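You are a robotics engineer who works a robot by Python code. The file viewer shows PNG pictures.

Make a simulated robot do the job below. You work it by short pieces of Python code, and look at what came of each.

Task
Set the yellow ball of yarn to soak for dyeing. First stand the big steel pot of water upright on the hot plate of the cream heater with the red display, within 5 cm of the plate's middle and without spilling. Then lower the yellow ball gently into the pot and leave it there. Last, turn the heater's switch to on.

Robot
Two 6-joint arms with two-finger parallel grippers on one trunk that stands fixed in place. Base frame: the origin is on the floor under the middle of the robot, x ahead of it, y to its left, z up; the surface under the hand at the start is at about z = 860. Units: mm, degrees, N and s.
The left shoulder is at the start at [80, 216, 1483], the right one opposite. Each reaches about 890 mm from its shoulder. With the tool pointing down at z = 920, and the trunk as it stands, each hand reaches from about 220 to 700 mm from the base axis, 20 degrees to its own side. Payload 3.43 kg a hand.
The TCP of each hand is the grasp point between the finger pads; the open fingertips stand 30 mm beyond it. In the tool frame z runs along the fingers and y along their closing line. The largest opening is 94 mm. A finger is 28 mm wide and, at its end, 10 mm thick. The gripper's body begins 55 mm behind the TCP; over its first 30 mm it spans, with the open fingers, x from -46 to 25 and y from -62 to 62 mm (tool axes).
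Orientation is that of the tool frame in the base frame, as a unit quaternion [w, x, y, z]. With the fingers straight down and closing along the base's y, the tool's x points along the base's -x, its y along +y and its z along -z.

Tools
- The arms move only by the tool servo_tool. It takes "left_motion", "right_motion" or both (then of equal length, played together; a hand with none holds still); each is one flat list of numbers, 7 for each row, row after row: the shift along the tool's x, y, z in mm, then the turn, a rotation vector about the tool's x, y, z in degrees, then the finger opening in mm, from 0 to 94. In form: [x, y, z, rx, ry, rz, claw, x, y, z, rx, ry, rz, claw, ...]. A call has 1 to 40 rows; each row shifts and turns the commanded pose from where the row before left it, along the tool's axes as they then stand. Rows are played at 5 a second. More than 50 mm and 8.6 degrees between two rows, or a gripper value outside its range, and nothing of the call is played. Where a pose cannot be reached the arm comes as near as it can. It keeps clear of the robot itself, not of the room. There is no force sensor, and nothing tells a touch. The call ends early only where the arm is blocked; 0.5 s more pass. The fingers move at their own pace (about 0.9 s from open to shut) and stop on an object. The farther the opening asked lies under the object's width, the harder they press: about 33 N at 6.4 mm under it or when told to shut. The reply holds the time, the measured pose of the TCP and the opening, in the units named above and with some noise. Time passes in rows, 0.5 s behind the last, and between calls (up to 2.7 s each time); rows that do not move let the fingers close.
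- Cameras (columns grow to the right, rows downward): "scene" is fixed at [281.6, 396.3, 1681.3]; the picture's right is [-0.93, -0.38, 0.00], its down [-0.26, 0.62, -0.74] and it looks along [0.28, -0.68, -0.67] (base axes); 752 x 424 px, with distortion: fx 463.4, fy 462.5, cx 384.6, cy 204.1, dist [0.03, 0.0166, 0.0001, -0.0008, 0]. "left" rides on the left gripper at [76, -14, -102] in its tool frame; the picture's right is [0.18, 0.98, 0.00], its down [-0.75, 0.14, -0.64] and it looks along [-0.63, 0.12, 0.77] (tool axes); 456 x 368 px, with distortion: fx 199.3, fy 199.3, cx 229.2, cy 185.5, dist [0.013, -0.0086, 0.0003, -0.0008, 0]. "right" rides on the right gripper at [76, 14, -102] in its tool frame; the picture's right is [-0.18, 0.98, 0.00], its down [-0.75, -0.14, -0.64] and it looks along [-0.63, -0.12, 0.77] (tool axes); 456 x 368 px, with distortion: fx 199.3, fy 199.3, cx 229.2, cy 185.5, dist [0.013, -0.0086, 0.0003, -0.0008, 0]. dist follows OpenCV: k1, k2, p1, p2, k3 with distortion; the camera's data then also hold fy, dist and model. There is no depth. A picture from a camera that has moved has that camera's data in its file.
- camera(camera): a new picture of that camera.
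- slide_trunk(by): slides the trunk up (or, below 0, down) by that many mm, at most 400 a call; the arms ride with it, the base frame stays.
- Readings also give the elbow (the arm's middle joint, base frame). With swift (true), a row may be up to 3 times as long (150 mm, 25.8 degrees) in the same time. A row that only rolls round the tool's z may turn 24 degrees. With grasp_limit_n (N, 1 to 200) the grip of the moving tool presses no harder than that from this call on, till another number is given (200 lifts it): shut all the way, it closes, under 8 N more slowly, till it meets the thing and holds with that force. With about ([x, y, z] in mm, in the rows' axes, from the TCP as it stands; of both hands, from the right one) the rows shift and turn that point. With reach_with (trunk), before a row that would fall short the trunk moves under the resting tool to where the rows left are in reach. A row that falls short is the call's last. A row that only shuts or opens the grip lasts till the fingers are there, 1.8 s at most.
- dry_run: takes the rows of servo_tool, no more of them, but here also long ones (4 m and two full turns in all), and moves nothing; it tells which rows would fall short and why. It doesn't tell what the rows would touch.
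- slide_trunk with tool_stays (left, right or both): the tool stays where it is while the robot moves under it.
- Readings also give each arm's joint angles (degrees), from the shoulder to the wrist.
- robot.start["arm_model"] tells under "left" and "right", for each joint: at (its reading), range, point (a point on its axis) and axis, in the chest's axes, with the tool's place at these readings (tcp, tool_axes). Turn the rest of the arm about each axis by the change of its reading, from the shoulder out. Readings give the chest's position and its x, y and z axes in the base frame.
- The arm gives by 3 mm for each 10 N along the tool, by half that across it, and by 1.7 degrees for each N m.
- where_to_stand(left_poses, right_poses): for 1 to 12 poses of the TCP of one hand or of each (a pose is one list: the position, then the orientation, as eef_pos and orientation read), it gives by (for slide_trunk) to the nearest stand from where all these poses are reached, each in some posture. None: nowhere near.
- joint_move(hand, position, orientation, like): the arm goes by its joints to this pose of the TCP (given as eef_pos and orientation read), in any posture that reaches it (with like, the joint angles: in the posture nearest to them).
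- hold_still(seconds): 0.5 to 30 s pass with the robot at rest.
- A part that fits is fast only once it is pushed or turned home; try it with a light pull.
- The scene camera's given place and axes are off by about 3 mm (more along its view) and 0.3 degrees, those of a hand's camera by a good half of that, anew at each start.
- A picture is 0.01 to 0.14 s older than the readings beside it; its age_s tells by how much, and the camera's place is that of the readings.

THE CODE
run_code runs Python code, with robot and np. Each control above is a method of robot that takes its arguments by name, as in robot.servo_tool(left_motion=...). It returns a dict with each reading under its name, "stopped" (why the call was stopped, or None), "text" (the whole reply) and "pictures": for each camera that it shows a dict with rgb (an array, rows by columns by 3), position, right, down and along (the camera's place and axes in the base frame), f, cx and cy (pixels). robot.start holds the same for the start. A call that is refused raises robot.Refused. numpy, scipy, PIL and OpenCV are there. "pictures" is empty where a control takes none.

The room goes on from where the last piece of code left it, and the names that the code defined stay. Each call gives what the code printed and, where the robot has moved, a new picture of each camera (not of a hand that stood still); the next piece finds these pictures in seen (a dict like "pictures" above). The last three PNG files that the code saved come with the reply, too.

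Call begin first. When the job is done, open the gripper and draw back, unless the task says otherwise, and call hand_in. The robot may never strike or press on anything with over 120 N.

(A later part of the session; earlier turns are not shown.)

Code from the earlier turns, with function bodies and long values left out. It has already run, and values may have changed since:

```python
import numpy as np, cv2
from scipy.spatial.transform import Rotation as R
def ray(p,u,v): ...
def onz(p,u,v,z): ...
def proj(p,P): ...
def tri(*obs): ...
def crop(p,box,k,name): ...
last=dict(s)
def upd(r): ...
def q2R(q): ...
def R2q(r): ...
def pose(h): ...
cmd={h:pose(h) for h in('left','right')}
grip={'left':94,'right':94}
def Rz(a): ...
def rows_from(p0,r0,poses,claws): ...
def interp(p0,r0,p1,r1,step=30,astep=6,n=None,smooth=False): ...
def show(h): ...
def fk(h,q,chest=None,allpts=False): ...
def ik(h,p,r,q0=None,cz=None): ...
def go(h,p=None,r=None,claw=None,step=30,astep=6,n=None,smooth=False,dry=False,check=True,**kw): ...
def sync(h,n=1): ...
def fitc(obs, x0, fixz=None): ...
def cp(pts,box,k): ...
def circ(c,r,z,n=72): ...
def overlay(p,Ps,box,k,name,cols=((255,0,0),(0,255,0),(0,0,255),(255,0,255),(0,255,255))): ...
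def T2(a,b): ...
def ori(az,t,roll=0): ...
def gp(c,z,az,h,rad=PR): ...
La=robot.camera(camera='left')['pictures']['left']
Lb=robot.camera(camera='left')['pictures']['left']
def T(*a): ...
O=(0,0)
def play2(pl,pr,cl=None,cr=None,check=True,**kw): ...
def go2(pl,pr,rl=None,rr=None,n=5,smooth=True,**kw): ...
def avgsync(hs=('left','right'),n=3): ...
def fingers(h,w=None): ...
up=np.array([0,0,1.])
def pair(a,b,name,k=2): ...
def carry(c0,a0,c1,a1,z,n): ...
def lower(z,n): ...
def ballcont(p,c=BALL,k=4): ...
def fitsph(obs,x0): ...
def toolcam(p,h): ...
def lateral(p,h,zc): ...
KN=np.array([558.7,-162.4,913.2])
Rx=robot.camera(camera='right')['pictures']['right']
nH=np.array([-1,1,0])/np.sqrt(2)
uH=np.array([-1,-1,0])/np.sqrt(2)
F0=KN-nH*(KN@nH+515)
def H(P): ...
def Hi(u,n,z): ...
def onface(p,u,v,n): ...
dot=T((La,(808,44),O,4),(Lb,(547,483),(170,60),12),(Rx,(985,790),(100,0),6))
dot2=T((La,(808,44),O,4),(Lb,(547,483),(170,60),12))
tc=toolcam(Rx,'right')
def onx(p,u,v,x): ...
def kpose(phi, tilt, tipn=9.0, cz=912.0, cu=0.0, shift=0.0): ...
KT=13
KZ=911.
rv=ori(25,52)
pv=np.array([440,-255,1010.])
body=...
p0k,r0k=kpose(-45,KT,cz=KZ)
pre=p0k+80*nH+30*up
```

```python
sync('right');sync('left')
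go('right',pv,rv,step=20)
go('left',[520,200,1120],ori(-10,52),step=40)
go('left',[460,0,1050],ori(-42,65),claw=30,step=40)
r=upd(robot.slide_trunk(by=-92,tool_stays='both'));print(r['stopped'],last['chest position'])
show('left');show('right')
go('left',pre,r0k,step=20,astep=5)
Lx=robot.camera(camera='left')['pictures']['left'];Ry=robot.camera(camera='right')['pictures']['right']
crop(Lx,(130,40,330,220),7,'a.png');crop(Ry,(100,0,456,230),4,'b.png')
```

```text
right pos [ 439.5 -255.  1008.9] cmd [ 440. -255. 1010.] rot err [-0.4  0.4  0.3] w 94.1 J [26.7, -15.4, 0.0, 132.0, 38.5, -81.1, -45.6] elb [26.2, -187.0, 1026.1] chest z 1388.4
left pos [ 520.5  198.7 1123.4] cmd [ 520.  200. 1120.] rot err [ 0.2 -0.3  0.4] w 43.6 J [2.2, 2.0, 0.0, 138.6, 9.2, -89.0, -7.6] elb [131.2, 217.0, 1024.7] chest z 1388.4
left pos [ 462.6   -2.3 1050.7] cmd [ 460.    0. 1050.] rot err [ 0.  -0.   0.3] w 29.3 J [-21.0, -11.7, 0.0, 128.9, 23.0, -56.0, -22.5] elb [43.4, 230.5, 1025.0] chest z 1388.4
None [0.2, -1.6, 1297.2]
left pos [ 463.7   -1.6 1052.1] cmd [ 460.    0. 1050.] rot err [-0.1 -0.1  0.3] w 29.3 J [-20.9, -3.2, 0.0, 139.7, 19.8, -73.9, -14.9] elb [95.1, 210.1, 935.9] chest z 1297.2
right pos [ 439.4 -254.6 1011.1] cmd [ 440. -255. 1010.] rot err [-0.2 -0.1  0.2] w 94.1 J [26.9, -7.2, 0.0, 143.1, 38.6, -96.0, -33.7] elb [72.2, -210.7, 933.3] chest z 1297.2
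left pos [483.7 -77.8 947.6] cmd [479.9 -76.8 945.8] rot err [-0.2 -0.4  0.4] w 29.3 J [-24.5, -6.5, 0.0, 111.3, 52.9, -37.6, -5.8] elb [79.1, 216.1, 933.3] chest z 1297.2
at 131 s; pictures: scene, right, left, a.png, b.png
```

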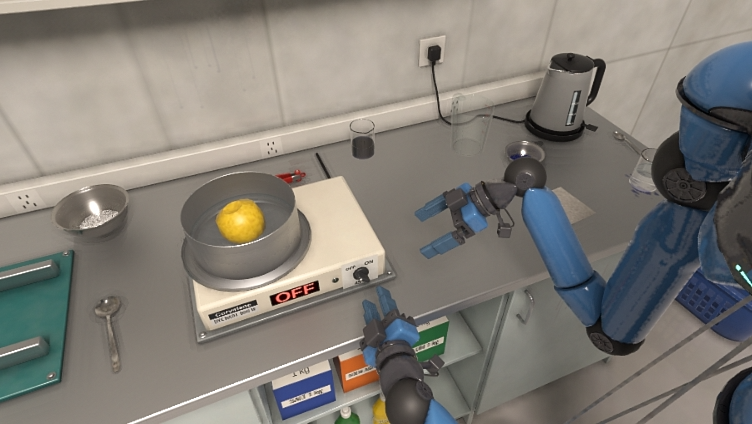

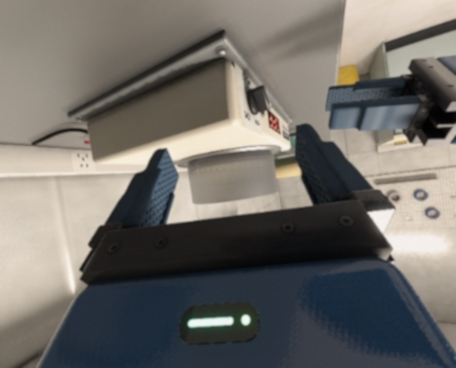

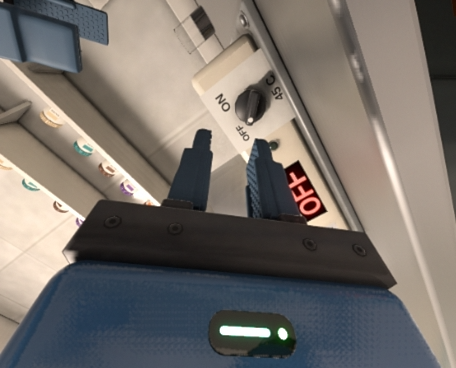

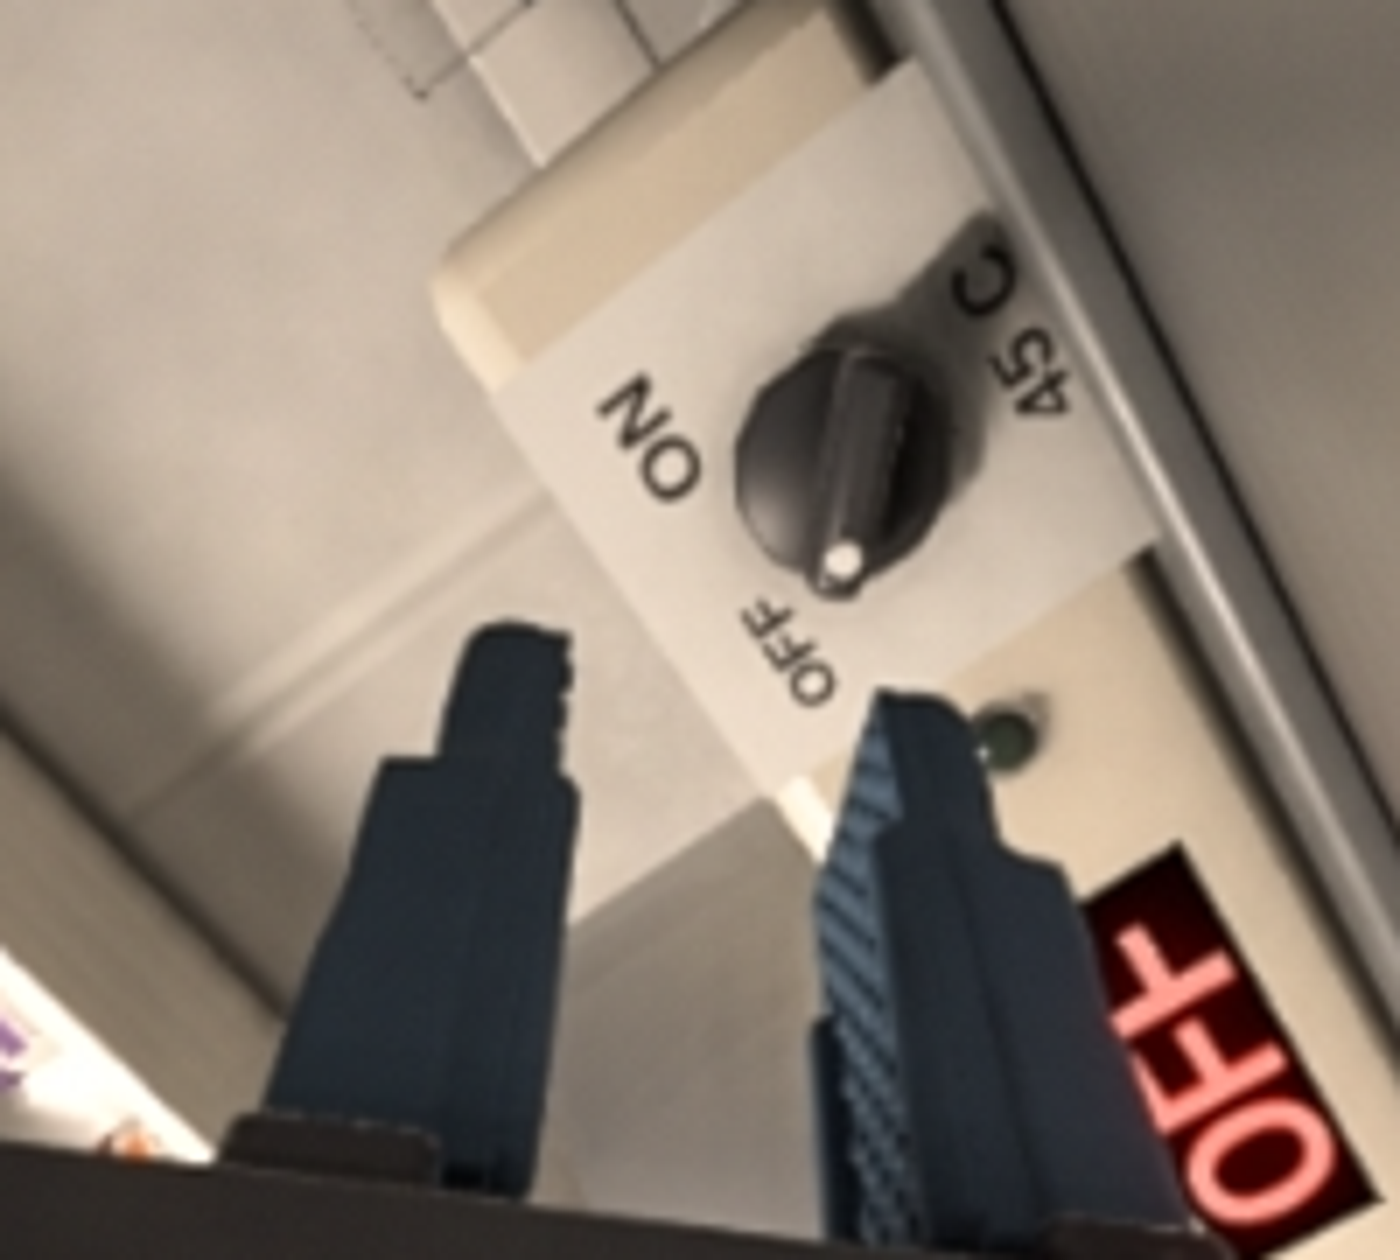

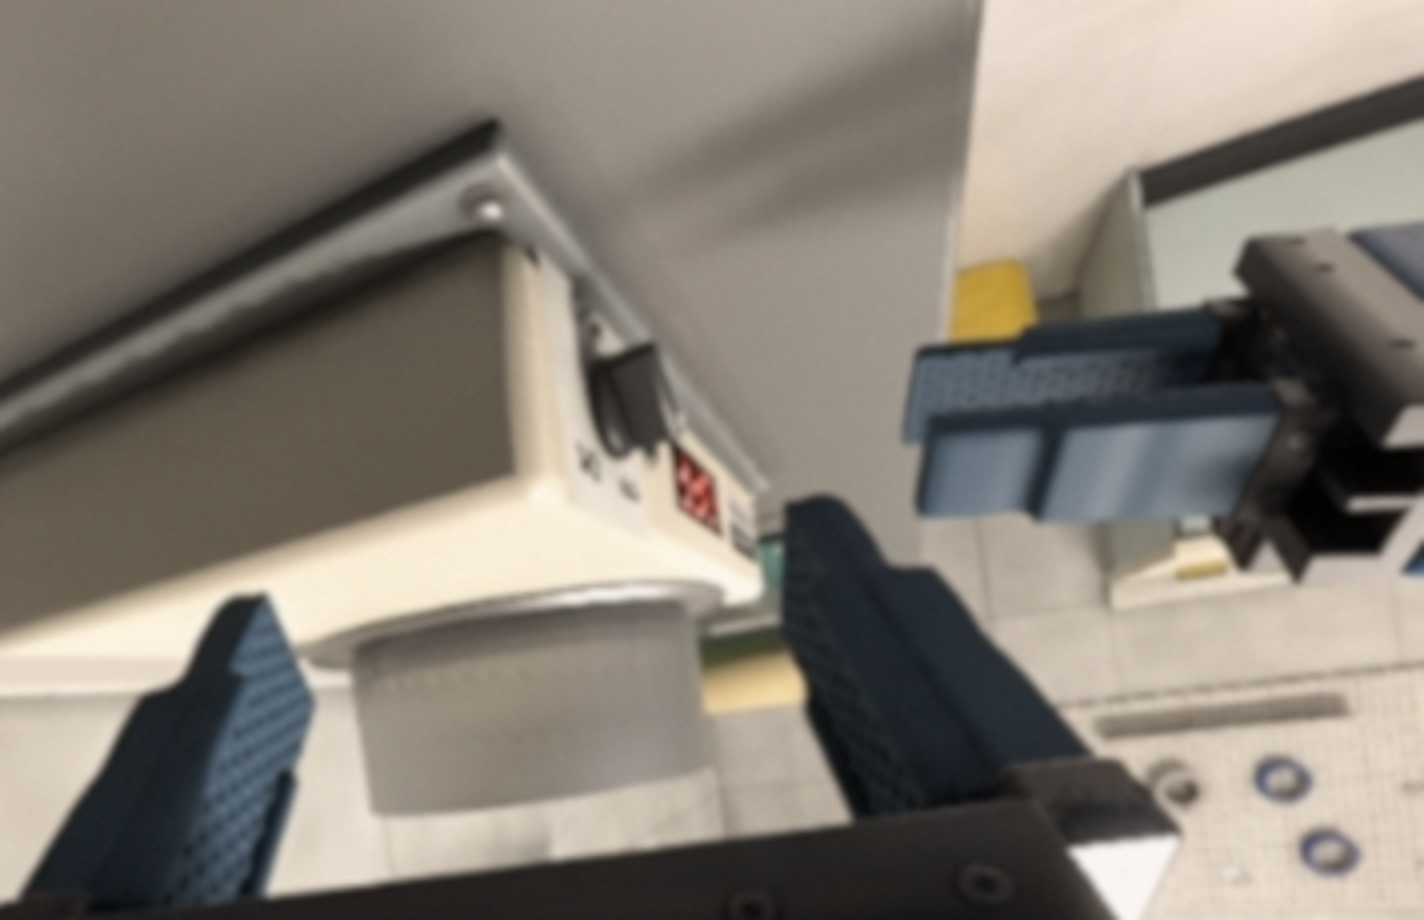

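```python
bx=(130,40)
d=T((La,(808,44),O,4),(Lb,(547,483),(170,60),12),(Lx,(843,558),bx,7));print('dot',H(d[0]),d[1])
d=T((La,(727,127),O,4),(Lb,(767,465),O,4),(Lx,(652,440),bx,7));print('ON',H(d[0]),d[1])
d=T((La,(838,155),O,4),(Lb,(889,489),O,4),(Lx,(790,655),bx,7));print('OFF',H(d[0]),d[1])
for nm,uv,n in (('discL',(735,470),5),('discR',(955,450),3),('end1',(878,365),22),('end2',(835,597),22),('sideL',(838,460),22),('sideR',(888,470),22),('dot',(843,558),22)):
    print(nm,onface(Lx,*cp([uv],bx,7)[0],n))
print(fk('left',last['left_joint angles'])[0],last['left_eef_pos'])
sync('left')
p,r=kpose(-45,KT,tipn=35,cz=KZ)
go('left',p,r,step=12)
Ly=robot.camera(camera='left')['pictures']['left'];Rz_=robot.camera(camera='right')['pictures']['right']
crop(Ly,(150,70,320,220),8,'a.png');crop(Rz_,(200,30,400,170),7,'b.png')
```

```text
dot [ -7.   21.1 916.8] [0.8, 1.3, 0.6]
ON [ 20.4  -3.7 931.5] [0.7, 1.1, 0.5]
OFF [-20.1  -3.7 932.1] [0.6, 0.8, 0.4]
discL [ 10.7   5.  922.9]
discR [ -6.8   3.  893.4]
end1 [ 12.6  22.  899. ]
end2 [-10.3  22.  920.5]
sideL [  5.5  22.  910. ]
sideR [  0.2  22.  904.9]
dot [ -6.3  22.  916.5]
[483.6 -79.2 947.1] [483.7, -77.8, 947.6]
left pos [ 519.3 -116.2  914.1] cmd [ 518.  -115.   915.8] rot err [ 0.1  0.2 -0.3] w 29.3 J [-27.4, 0.9, 0.0, 97.9, 56.9, -32.5, -11.2] elb [117.1, 196.9, 936.7] chest z 1298.0
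at 132 s; pictures: scene, left, a.png, b.png
```

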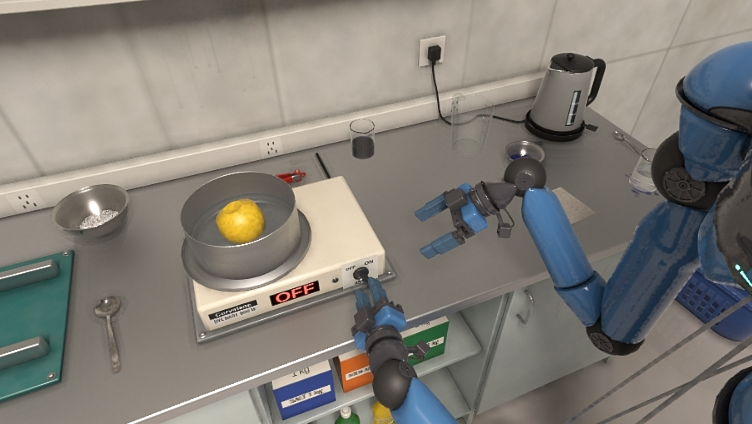

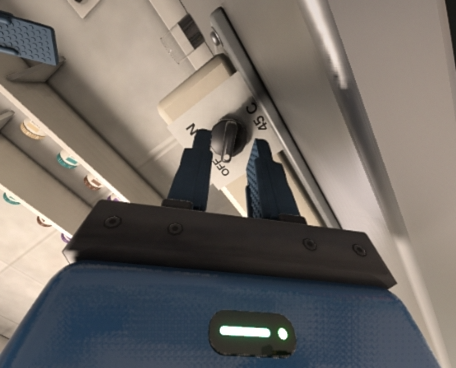

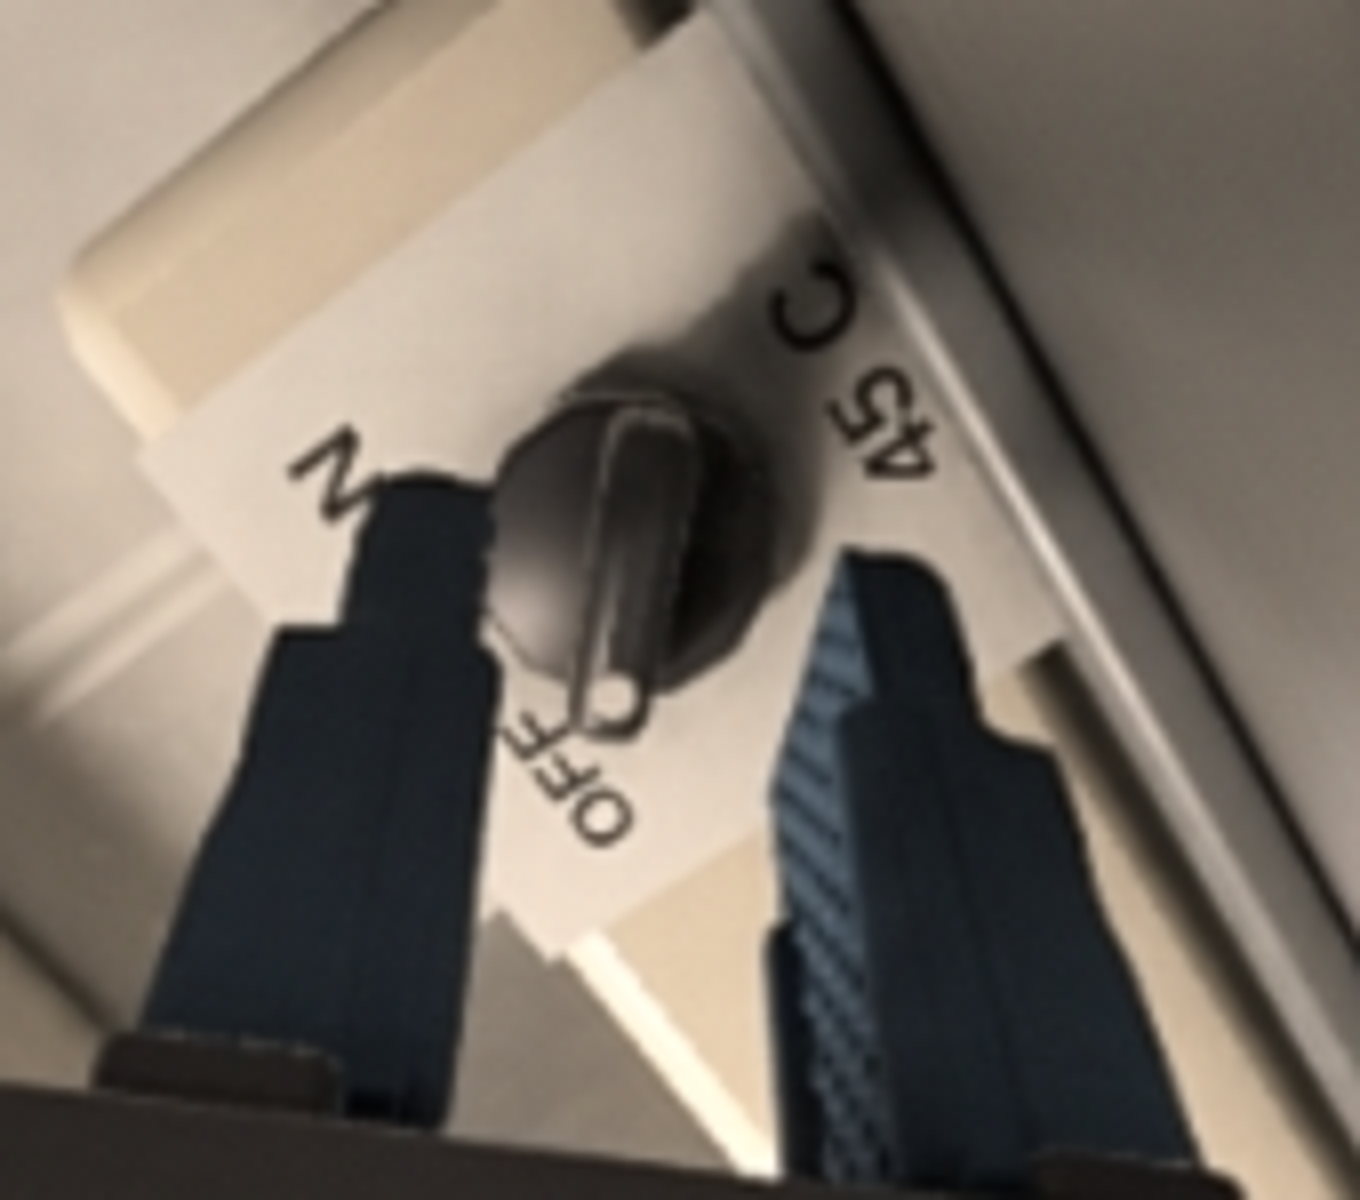

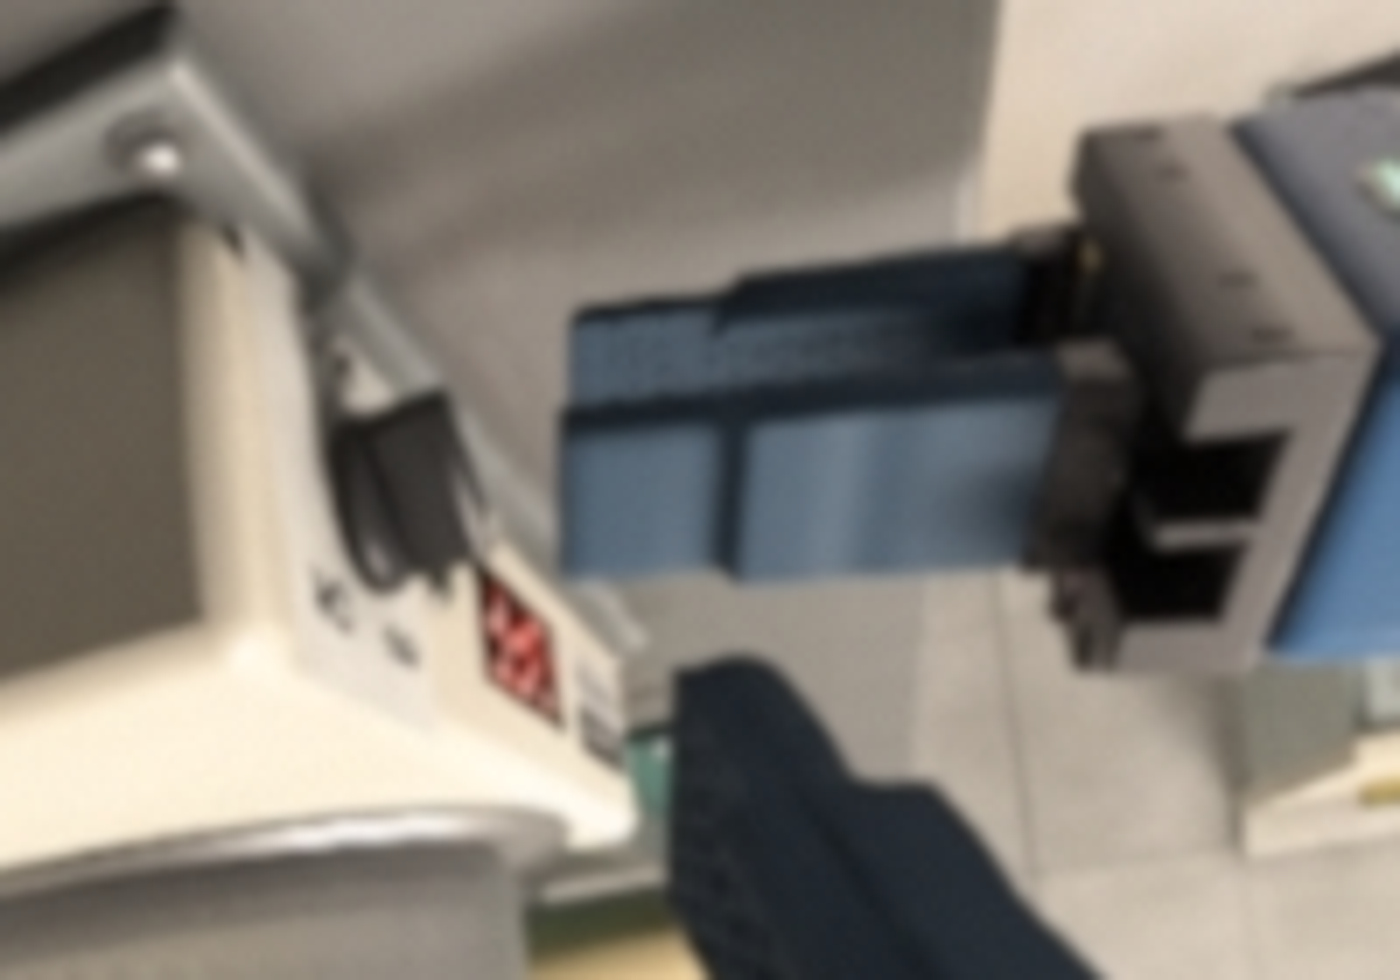

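```python
tc=toolcam(Ly,'left');P,Rr=pose('left')
ft=[onz(tc,*uv,30) for uv in cp([(495,487),(843,550),(772,790)],(150,70),8)];print('tips',ft)
for nm,uv in (('end1',(655,420)),('end2',(610,738)),('sideL',(598,560)),('sideR',(680,570))):
    h=onface(Ly,*cp([uv],(150,70),8)[0],20);print(nm,h,Rr.inv().apply(Hi(*h)-P))
def onu(p,uv,uu):
    o,d=ray(p,*uv);return H(o+d*((F0+uu*uH-o)@uH)/(d@uH))
tips=[H(x) for x in fingers('left')];print(np.array(tips))
c7=lambda uv:cp([uv],(200,30),7)[0]
print('near finger low',onu(Rz_,c7((560,418)),26),'high',onu(Rz_,c7((563,578)),8),'far low',onu(Rz_,c7((575,320)),-1))
print('bar front low',onu(Rz_,c7((442,392)),13),'high',onu(Rz_,c7((470,558)),-6),'bar root low',onu(Rz_,c7((365,430)),13),'high',onu(Rz_,c7((415,570)),-6),'disc',onu(Rz_,c7((335,470)),16))
```

```text
tips [array([ 14.5, -16.8,  30. ]), array([14.3, 14.6, 30. ]), array([-12.4,  14.6,  30. ])]
end1 [ 15.4  20.  897.5] [14.8 -2.5 50.4]
end2 [ -9.  20. 920.] [-17.5  -1.2  42.7]
sideL [  7.4  20.  910. ] [ 0.7 -5.7 47.1]
sideR [  1.7  20.  903.7] [ 1.1  2.8 47.2]
[[  0.8  33.2 929.2]
 [  7.9  33.2 936.3]
 [-19.9  33.2 908.5]
 [-26.9  33.2 901.4]
 [ 20.1  39.7 910. ]
 [ 27.2  39.7 917. ]
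 [ -0.6  39.7 889.2]
 [ -7.7  39.7 882.1]]
near finger low [ 26.   40.4 917.5] high [  8.   34.4 937.6] far low [ -1.   40.9 890.8]
bar front low [ 13.   18.7 901.2] high [ -6.   15.2 924.9] bar root low [ 13.    3.8 903.1] high [ -6.    4.2 924.1] disc [ 16.   -2.  909.5]
at 132 s; pictures: none, as the robot has not moved
```

```python
go('left',cmd['left'][0]-27*nH+0.7*uH,n=7,smooth=True,claw=22)
Ly=robot.camera(camera='left')['pictures']['left'];Rz_=robot.camera(camera='right')['pictures']['right']
print(np.array([H(x) for x in fingers('left')]))
crop(Ly,(150,70,320,220),7,'a.png');crop(Rz_,(200,30,400,170),7,'b.png')
```

```text
left pos [ 536.8 -136.   915.2] cmd [ 536.6 -134.6  915.8] rot err [ 0.1  0.2 -0.3] w 21.8 J [-28.8, 4.9, 0.0, 93.1, 56.5, -31.0, -11.0] elb [139.4, 182.3, 939.8] chest z 1298.0
[[ -0.2   6.8 927.7]
 [  6.9   6.9 934.7]
 [-15.6   6.8 912.2]
 [-22.7   6.8 905.1]
 [ 19.1  13.3 908.4]
 [ 26.1  13.3 915.5]
 [  3.7  13.3 893. ]
 [ -3.4  13.3 885.9]]
at 134 s; pictures: scene, left, a.png, b.png
```

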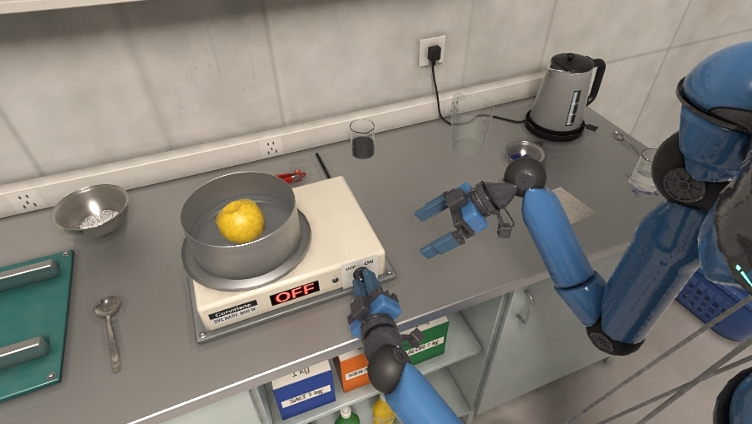

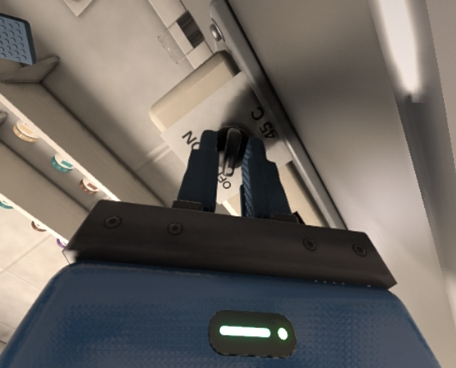

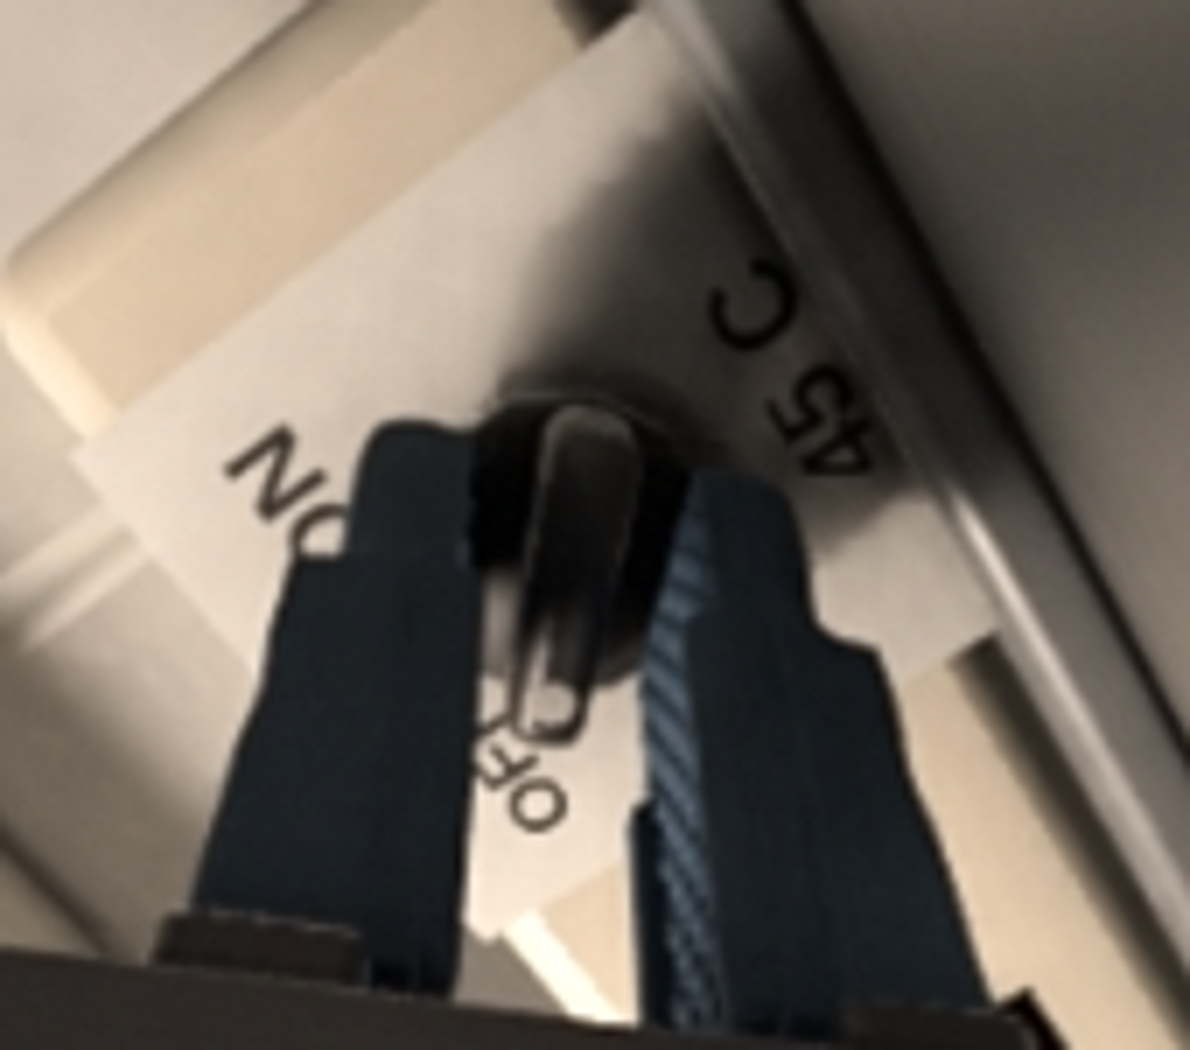

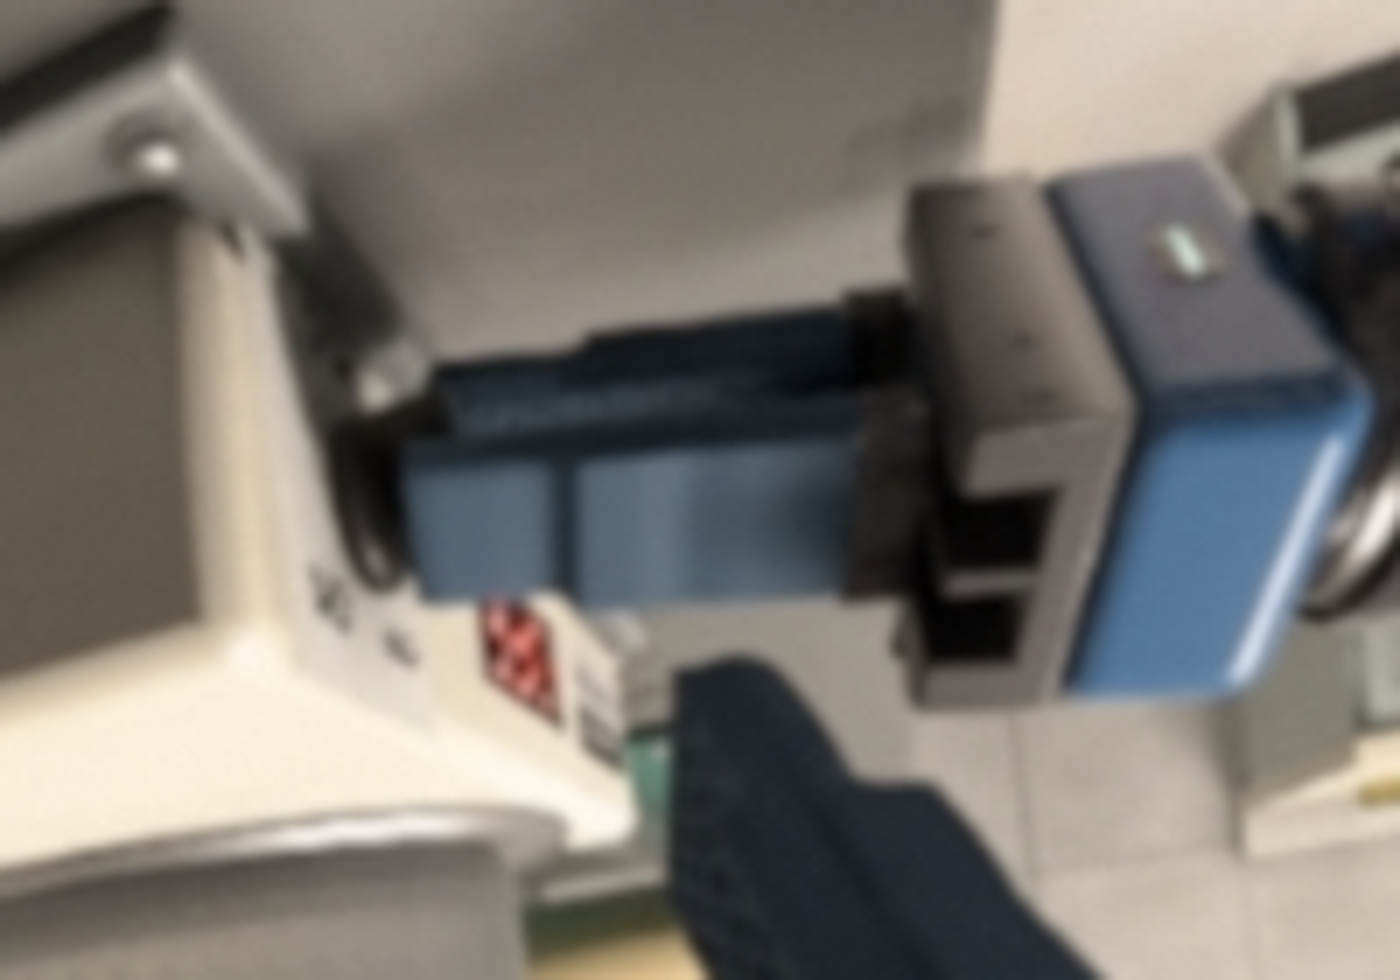

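```python
go('left',claw=0,n=6,grasp_limit_n=22)
Pk,Rk_=cmd['left'];AX=Pk+Rk_.apply([0,0,30])
def kturn(a0,a1,n):
    ps=[]
    for a in np.linspace(a0,a1,n+1)[1:]:
        Q=R.from_rotvec(-nH*np.radians(a)); ps.append((AX+Q.apply(Pk-AX),Q*Rk_))
    m=rows_from(*cmd['left'],ps,[grip['left']]*n)
    d=robot.dry_run(left_motion=m)
    if 'fall short' in d['text']: raise RuntimeError(d['text'])
    res=upd(robot.servo_tool(left_motion=m)); cmd['left']=ps[-1]
    print(res['stopped']); show('left')
    if res['stopped']: print(res['text'])
Ly0=robot.camera(camera='left')['pictures']['left']
kturn(0,45,15)
Ly=robot.camera(camera='left')['pictures']['left'];Rz_=robot.camera(camera='right')['pictures']['right']
crop(Ly0,(150,70,320,220),5,'c.png');crop(Ly,(150,70,320,220),5,'a.png');crop(Rz_,(200,30,400,170),6,'b.png')
```

```text
left pos [ 536.1 -135.8  914.6] cmd [ 536.6 -134.6  915.8] rot err [ 0.1  0.4 -0.2] w 8.9 J [-28.8, 4.9, 0.0, 93.1, 56.3, -31.0, -10.8] elb [140.1, 182.0, 941.1] chest z 1297.9
None
left pos [ 533.  -138.8  915.4] cmd [ 533.3 -138.   917.7] rot err [0.2 0.5 0. ] w 8.9 J [-34.4, 3.6, 0.0, 97.6, 23.3, -26.8, -23.3] elb [130.4, 183.1, 938.8] chest z 1298.6
at 139 s; pictures: scene, left, c.png, a.png, b.png
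```

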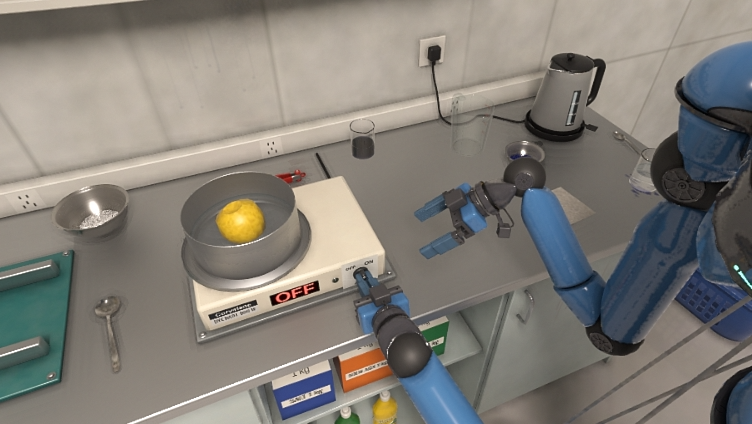

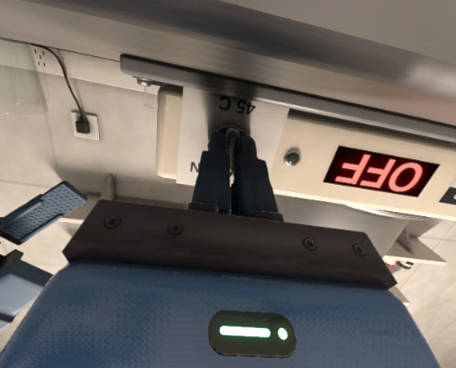

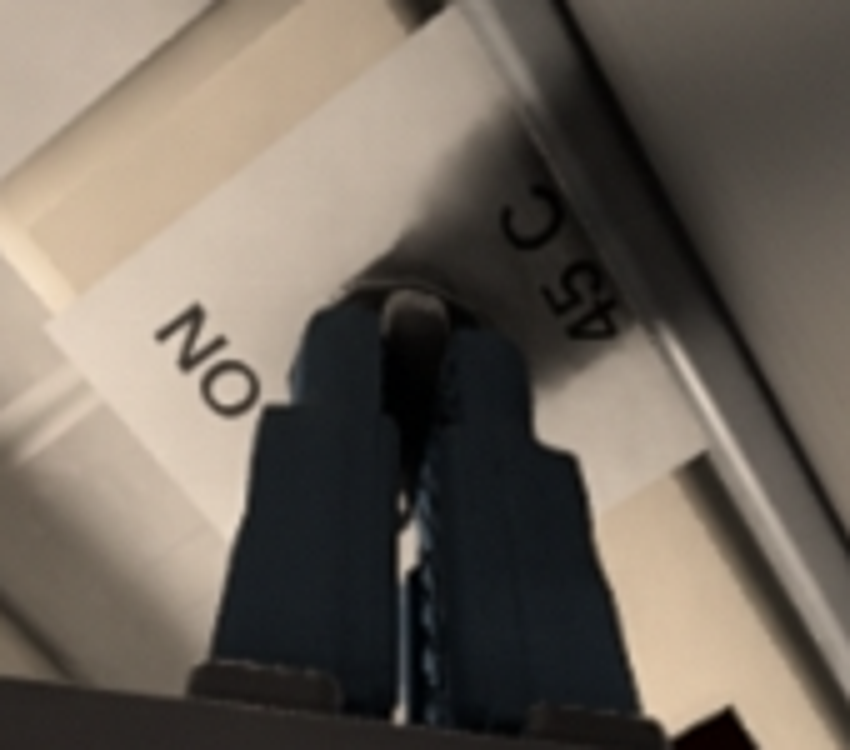

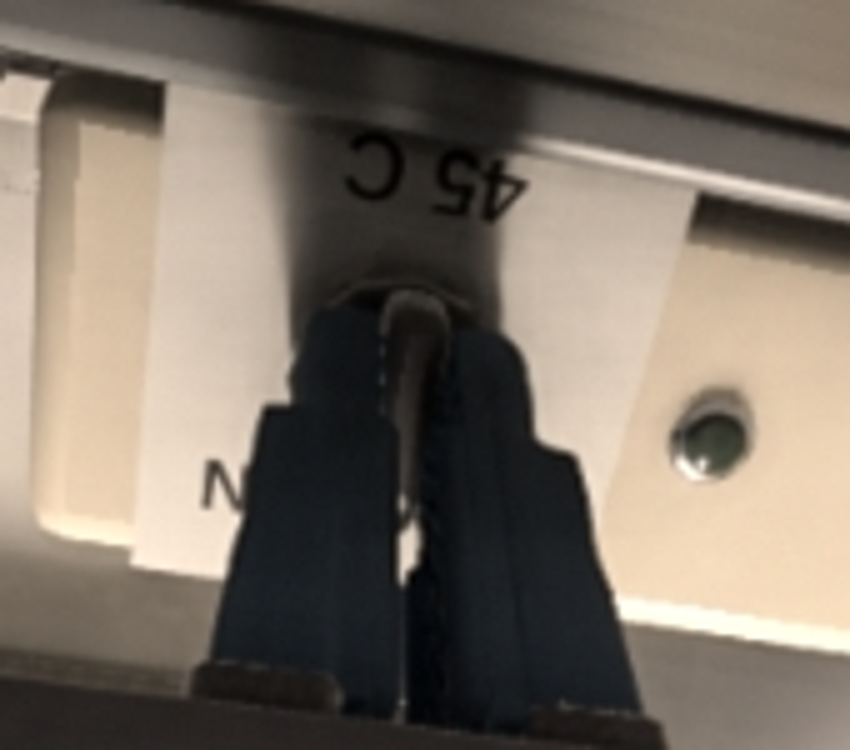

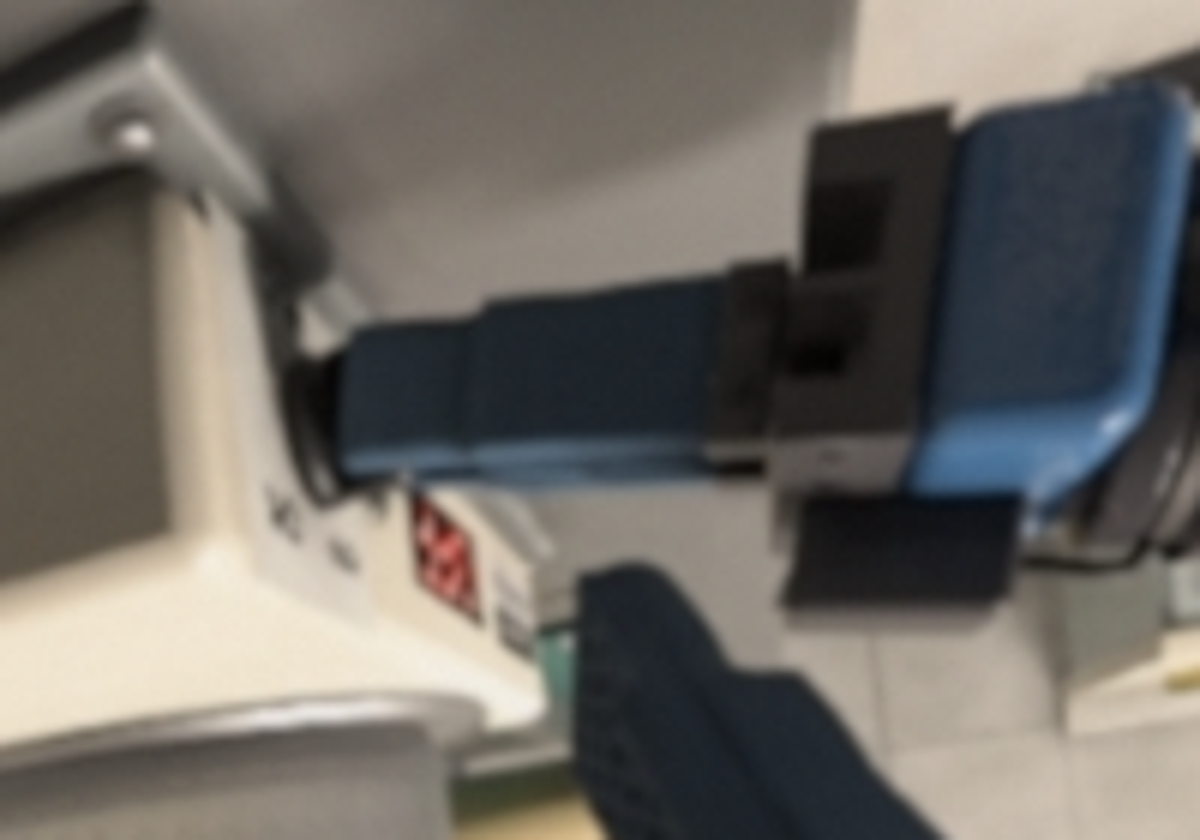

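```python
kturn(45,78,11)
Ly=robot.camera(camera='left')['pictures']['left'];Rz_=robot.camera(camera='right')['pictures']['right']
crop(Ly,(150,70,320,220),5,'a.png');crop(Rz_,(200,0,456,170),5,'b.png')
```

```text
None
left pos [ 534.  -140.9  915.5] cmd [ 530.7 -140.6  916.7] rot err [0.  0.6 0.1] w 8.9 J [-38.6, 2.9, 0.0, 97.0, -2.5, -21.2, -31.0] elb [122.5, 179.7, 938.9] chest z 1298.6
at 141 s; pictures: scene, left, a.png, b.png
```

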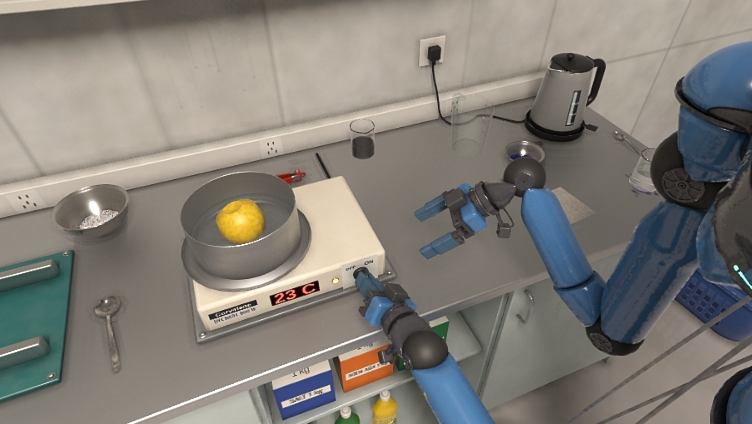

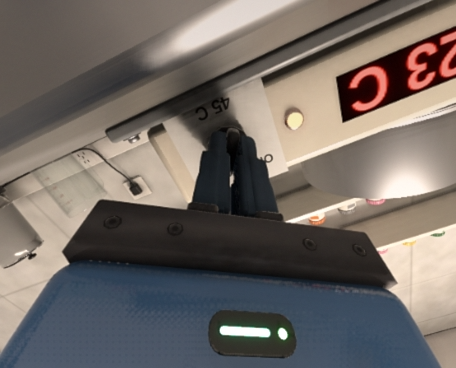

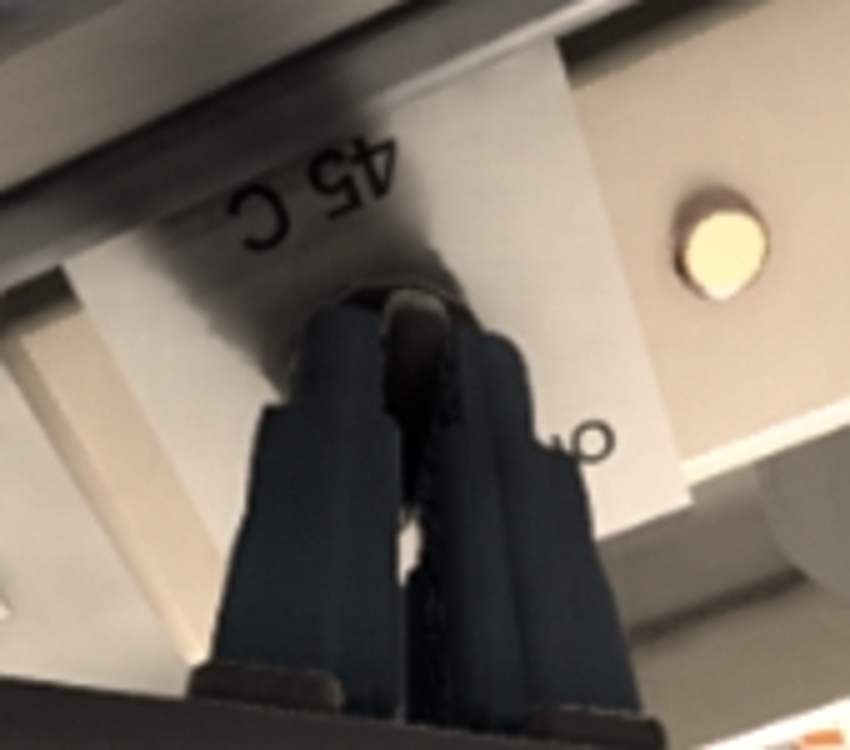

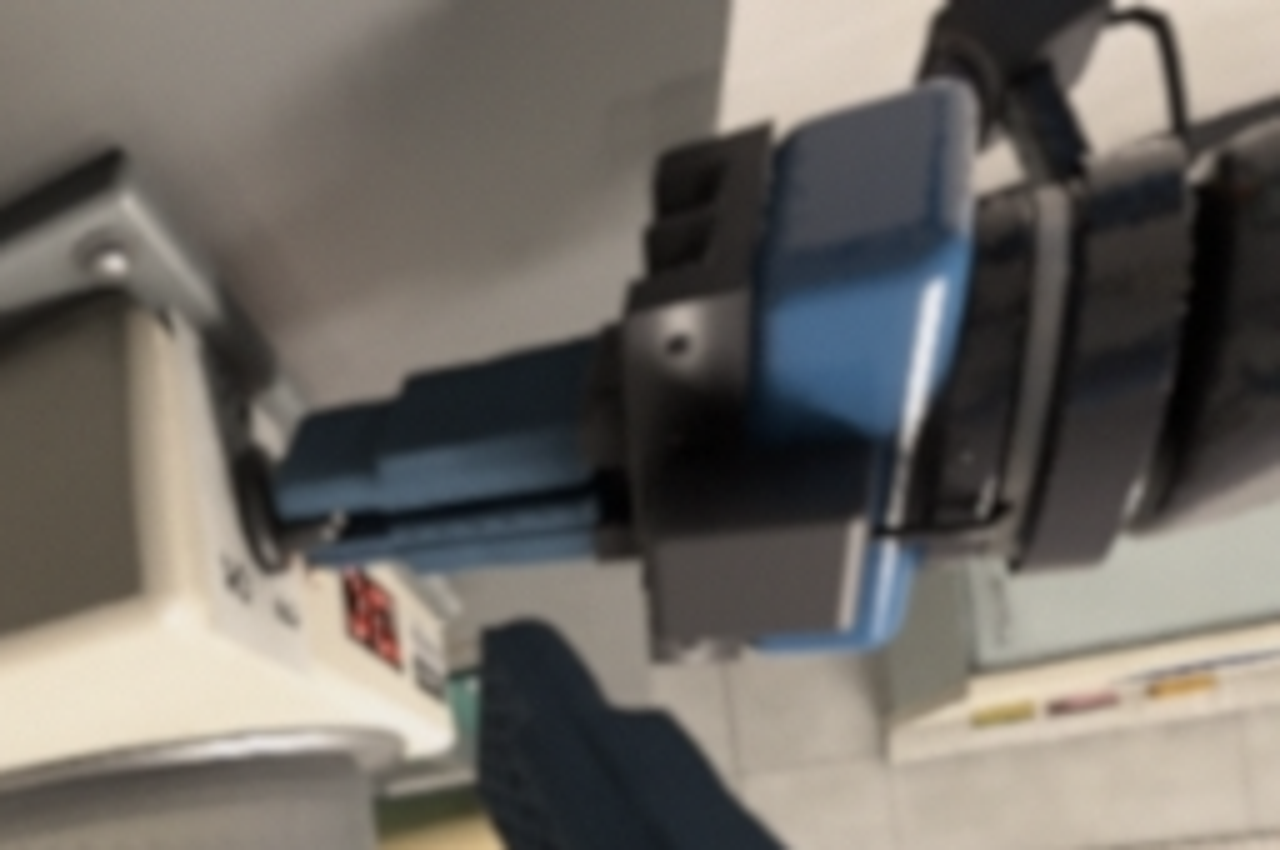

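```python
kturn(78,88,4)
go('left',claw=26,n=4,grasp_limit_n=200)
go('left',cmd['left'][0]+35*nH+3*up,n=6,smooth=True)
Lz=robot.camera(camera='left')['pictures']['left']
go('left',cmd['left'][0]+50*nH+35*up,n=6,smooth=True)
Lz2=robot.camera(camera='left')['pictures']['left']
crop(Lz,(130,50,340,220),5,'a.png');crop(Lz2,(130,20,400,220),5,'b.png')
```

```text
None
left pos [ 532.4 -141.3  913.9] cmd [ 530.  -141.2  915.9] rot err [0.5 0.4 0.1] w 8.9 J [-39.8, 2.7, 0.0, 96.1, -12.1, -19.2, -31.8] elb [121.7, 183.6, 936.7] chest z 1298.7
left pos [ 529.7 -144.6  915. ] cmd [ 530.  -141.2  915.9] rot err [ 0.2  0.3 -0.2] w 25.8 J [-39.9, 2.8, 0.0, 96.0, -11.1, -18.9, -32.7] elb [121.7, 183.6, 936.7] chest z 1298.5
left pos [ 503.2 -117.5  919.6] cmd [ 505.3 -116.5  918.9] rot err [ 0.2  0.3 -0.2] w 25.8 J [-39.4, -2.9, 0.0, 103.1, -8.8, -20.2, -35.0] elb [94.1, 203.4, 935.1] chest z 1298.5
left pos [469.1 -84.7 953.4] cmd [469.9 -81.1 953.9] rot err [ 0.3  0.2 -0.4] w 25.8 J [-38.4, -9.9, 0.0, 116.2, -4.5, -26.2, -39.4] elb [59.0, 230.7, 932.2] chest z 1298.5
at 147 s; pictures: scene, left, a.png, b.png
```

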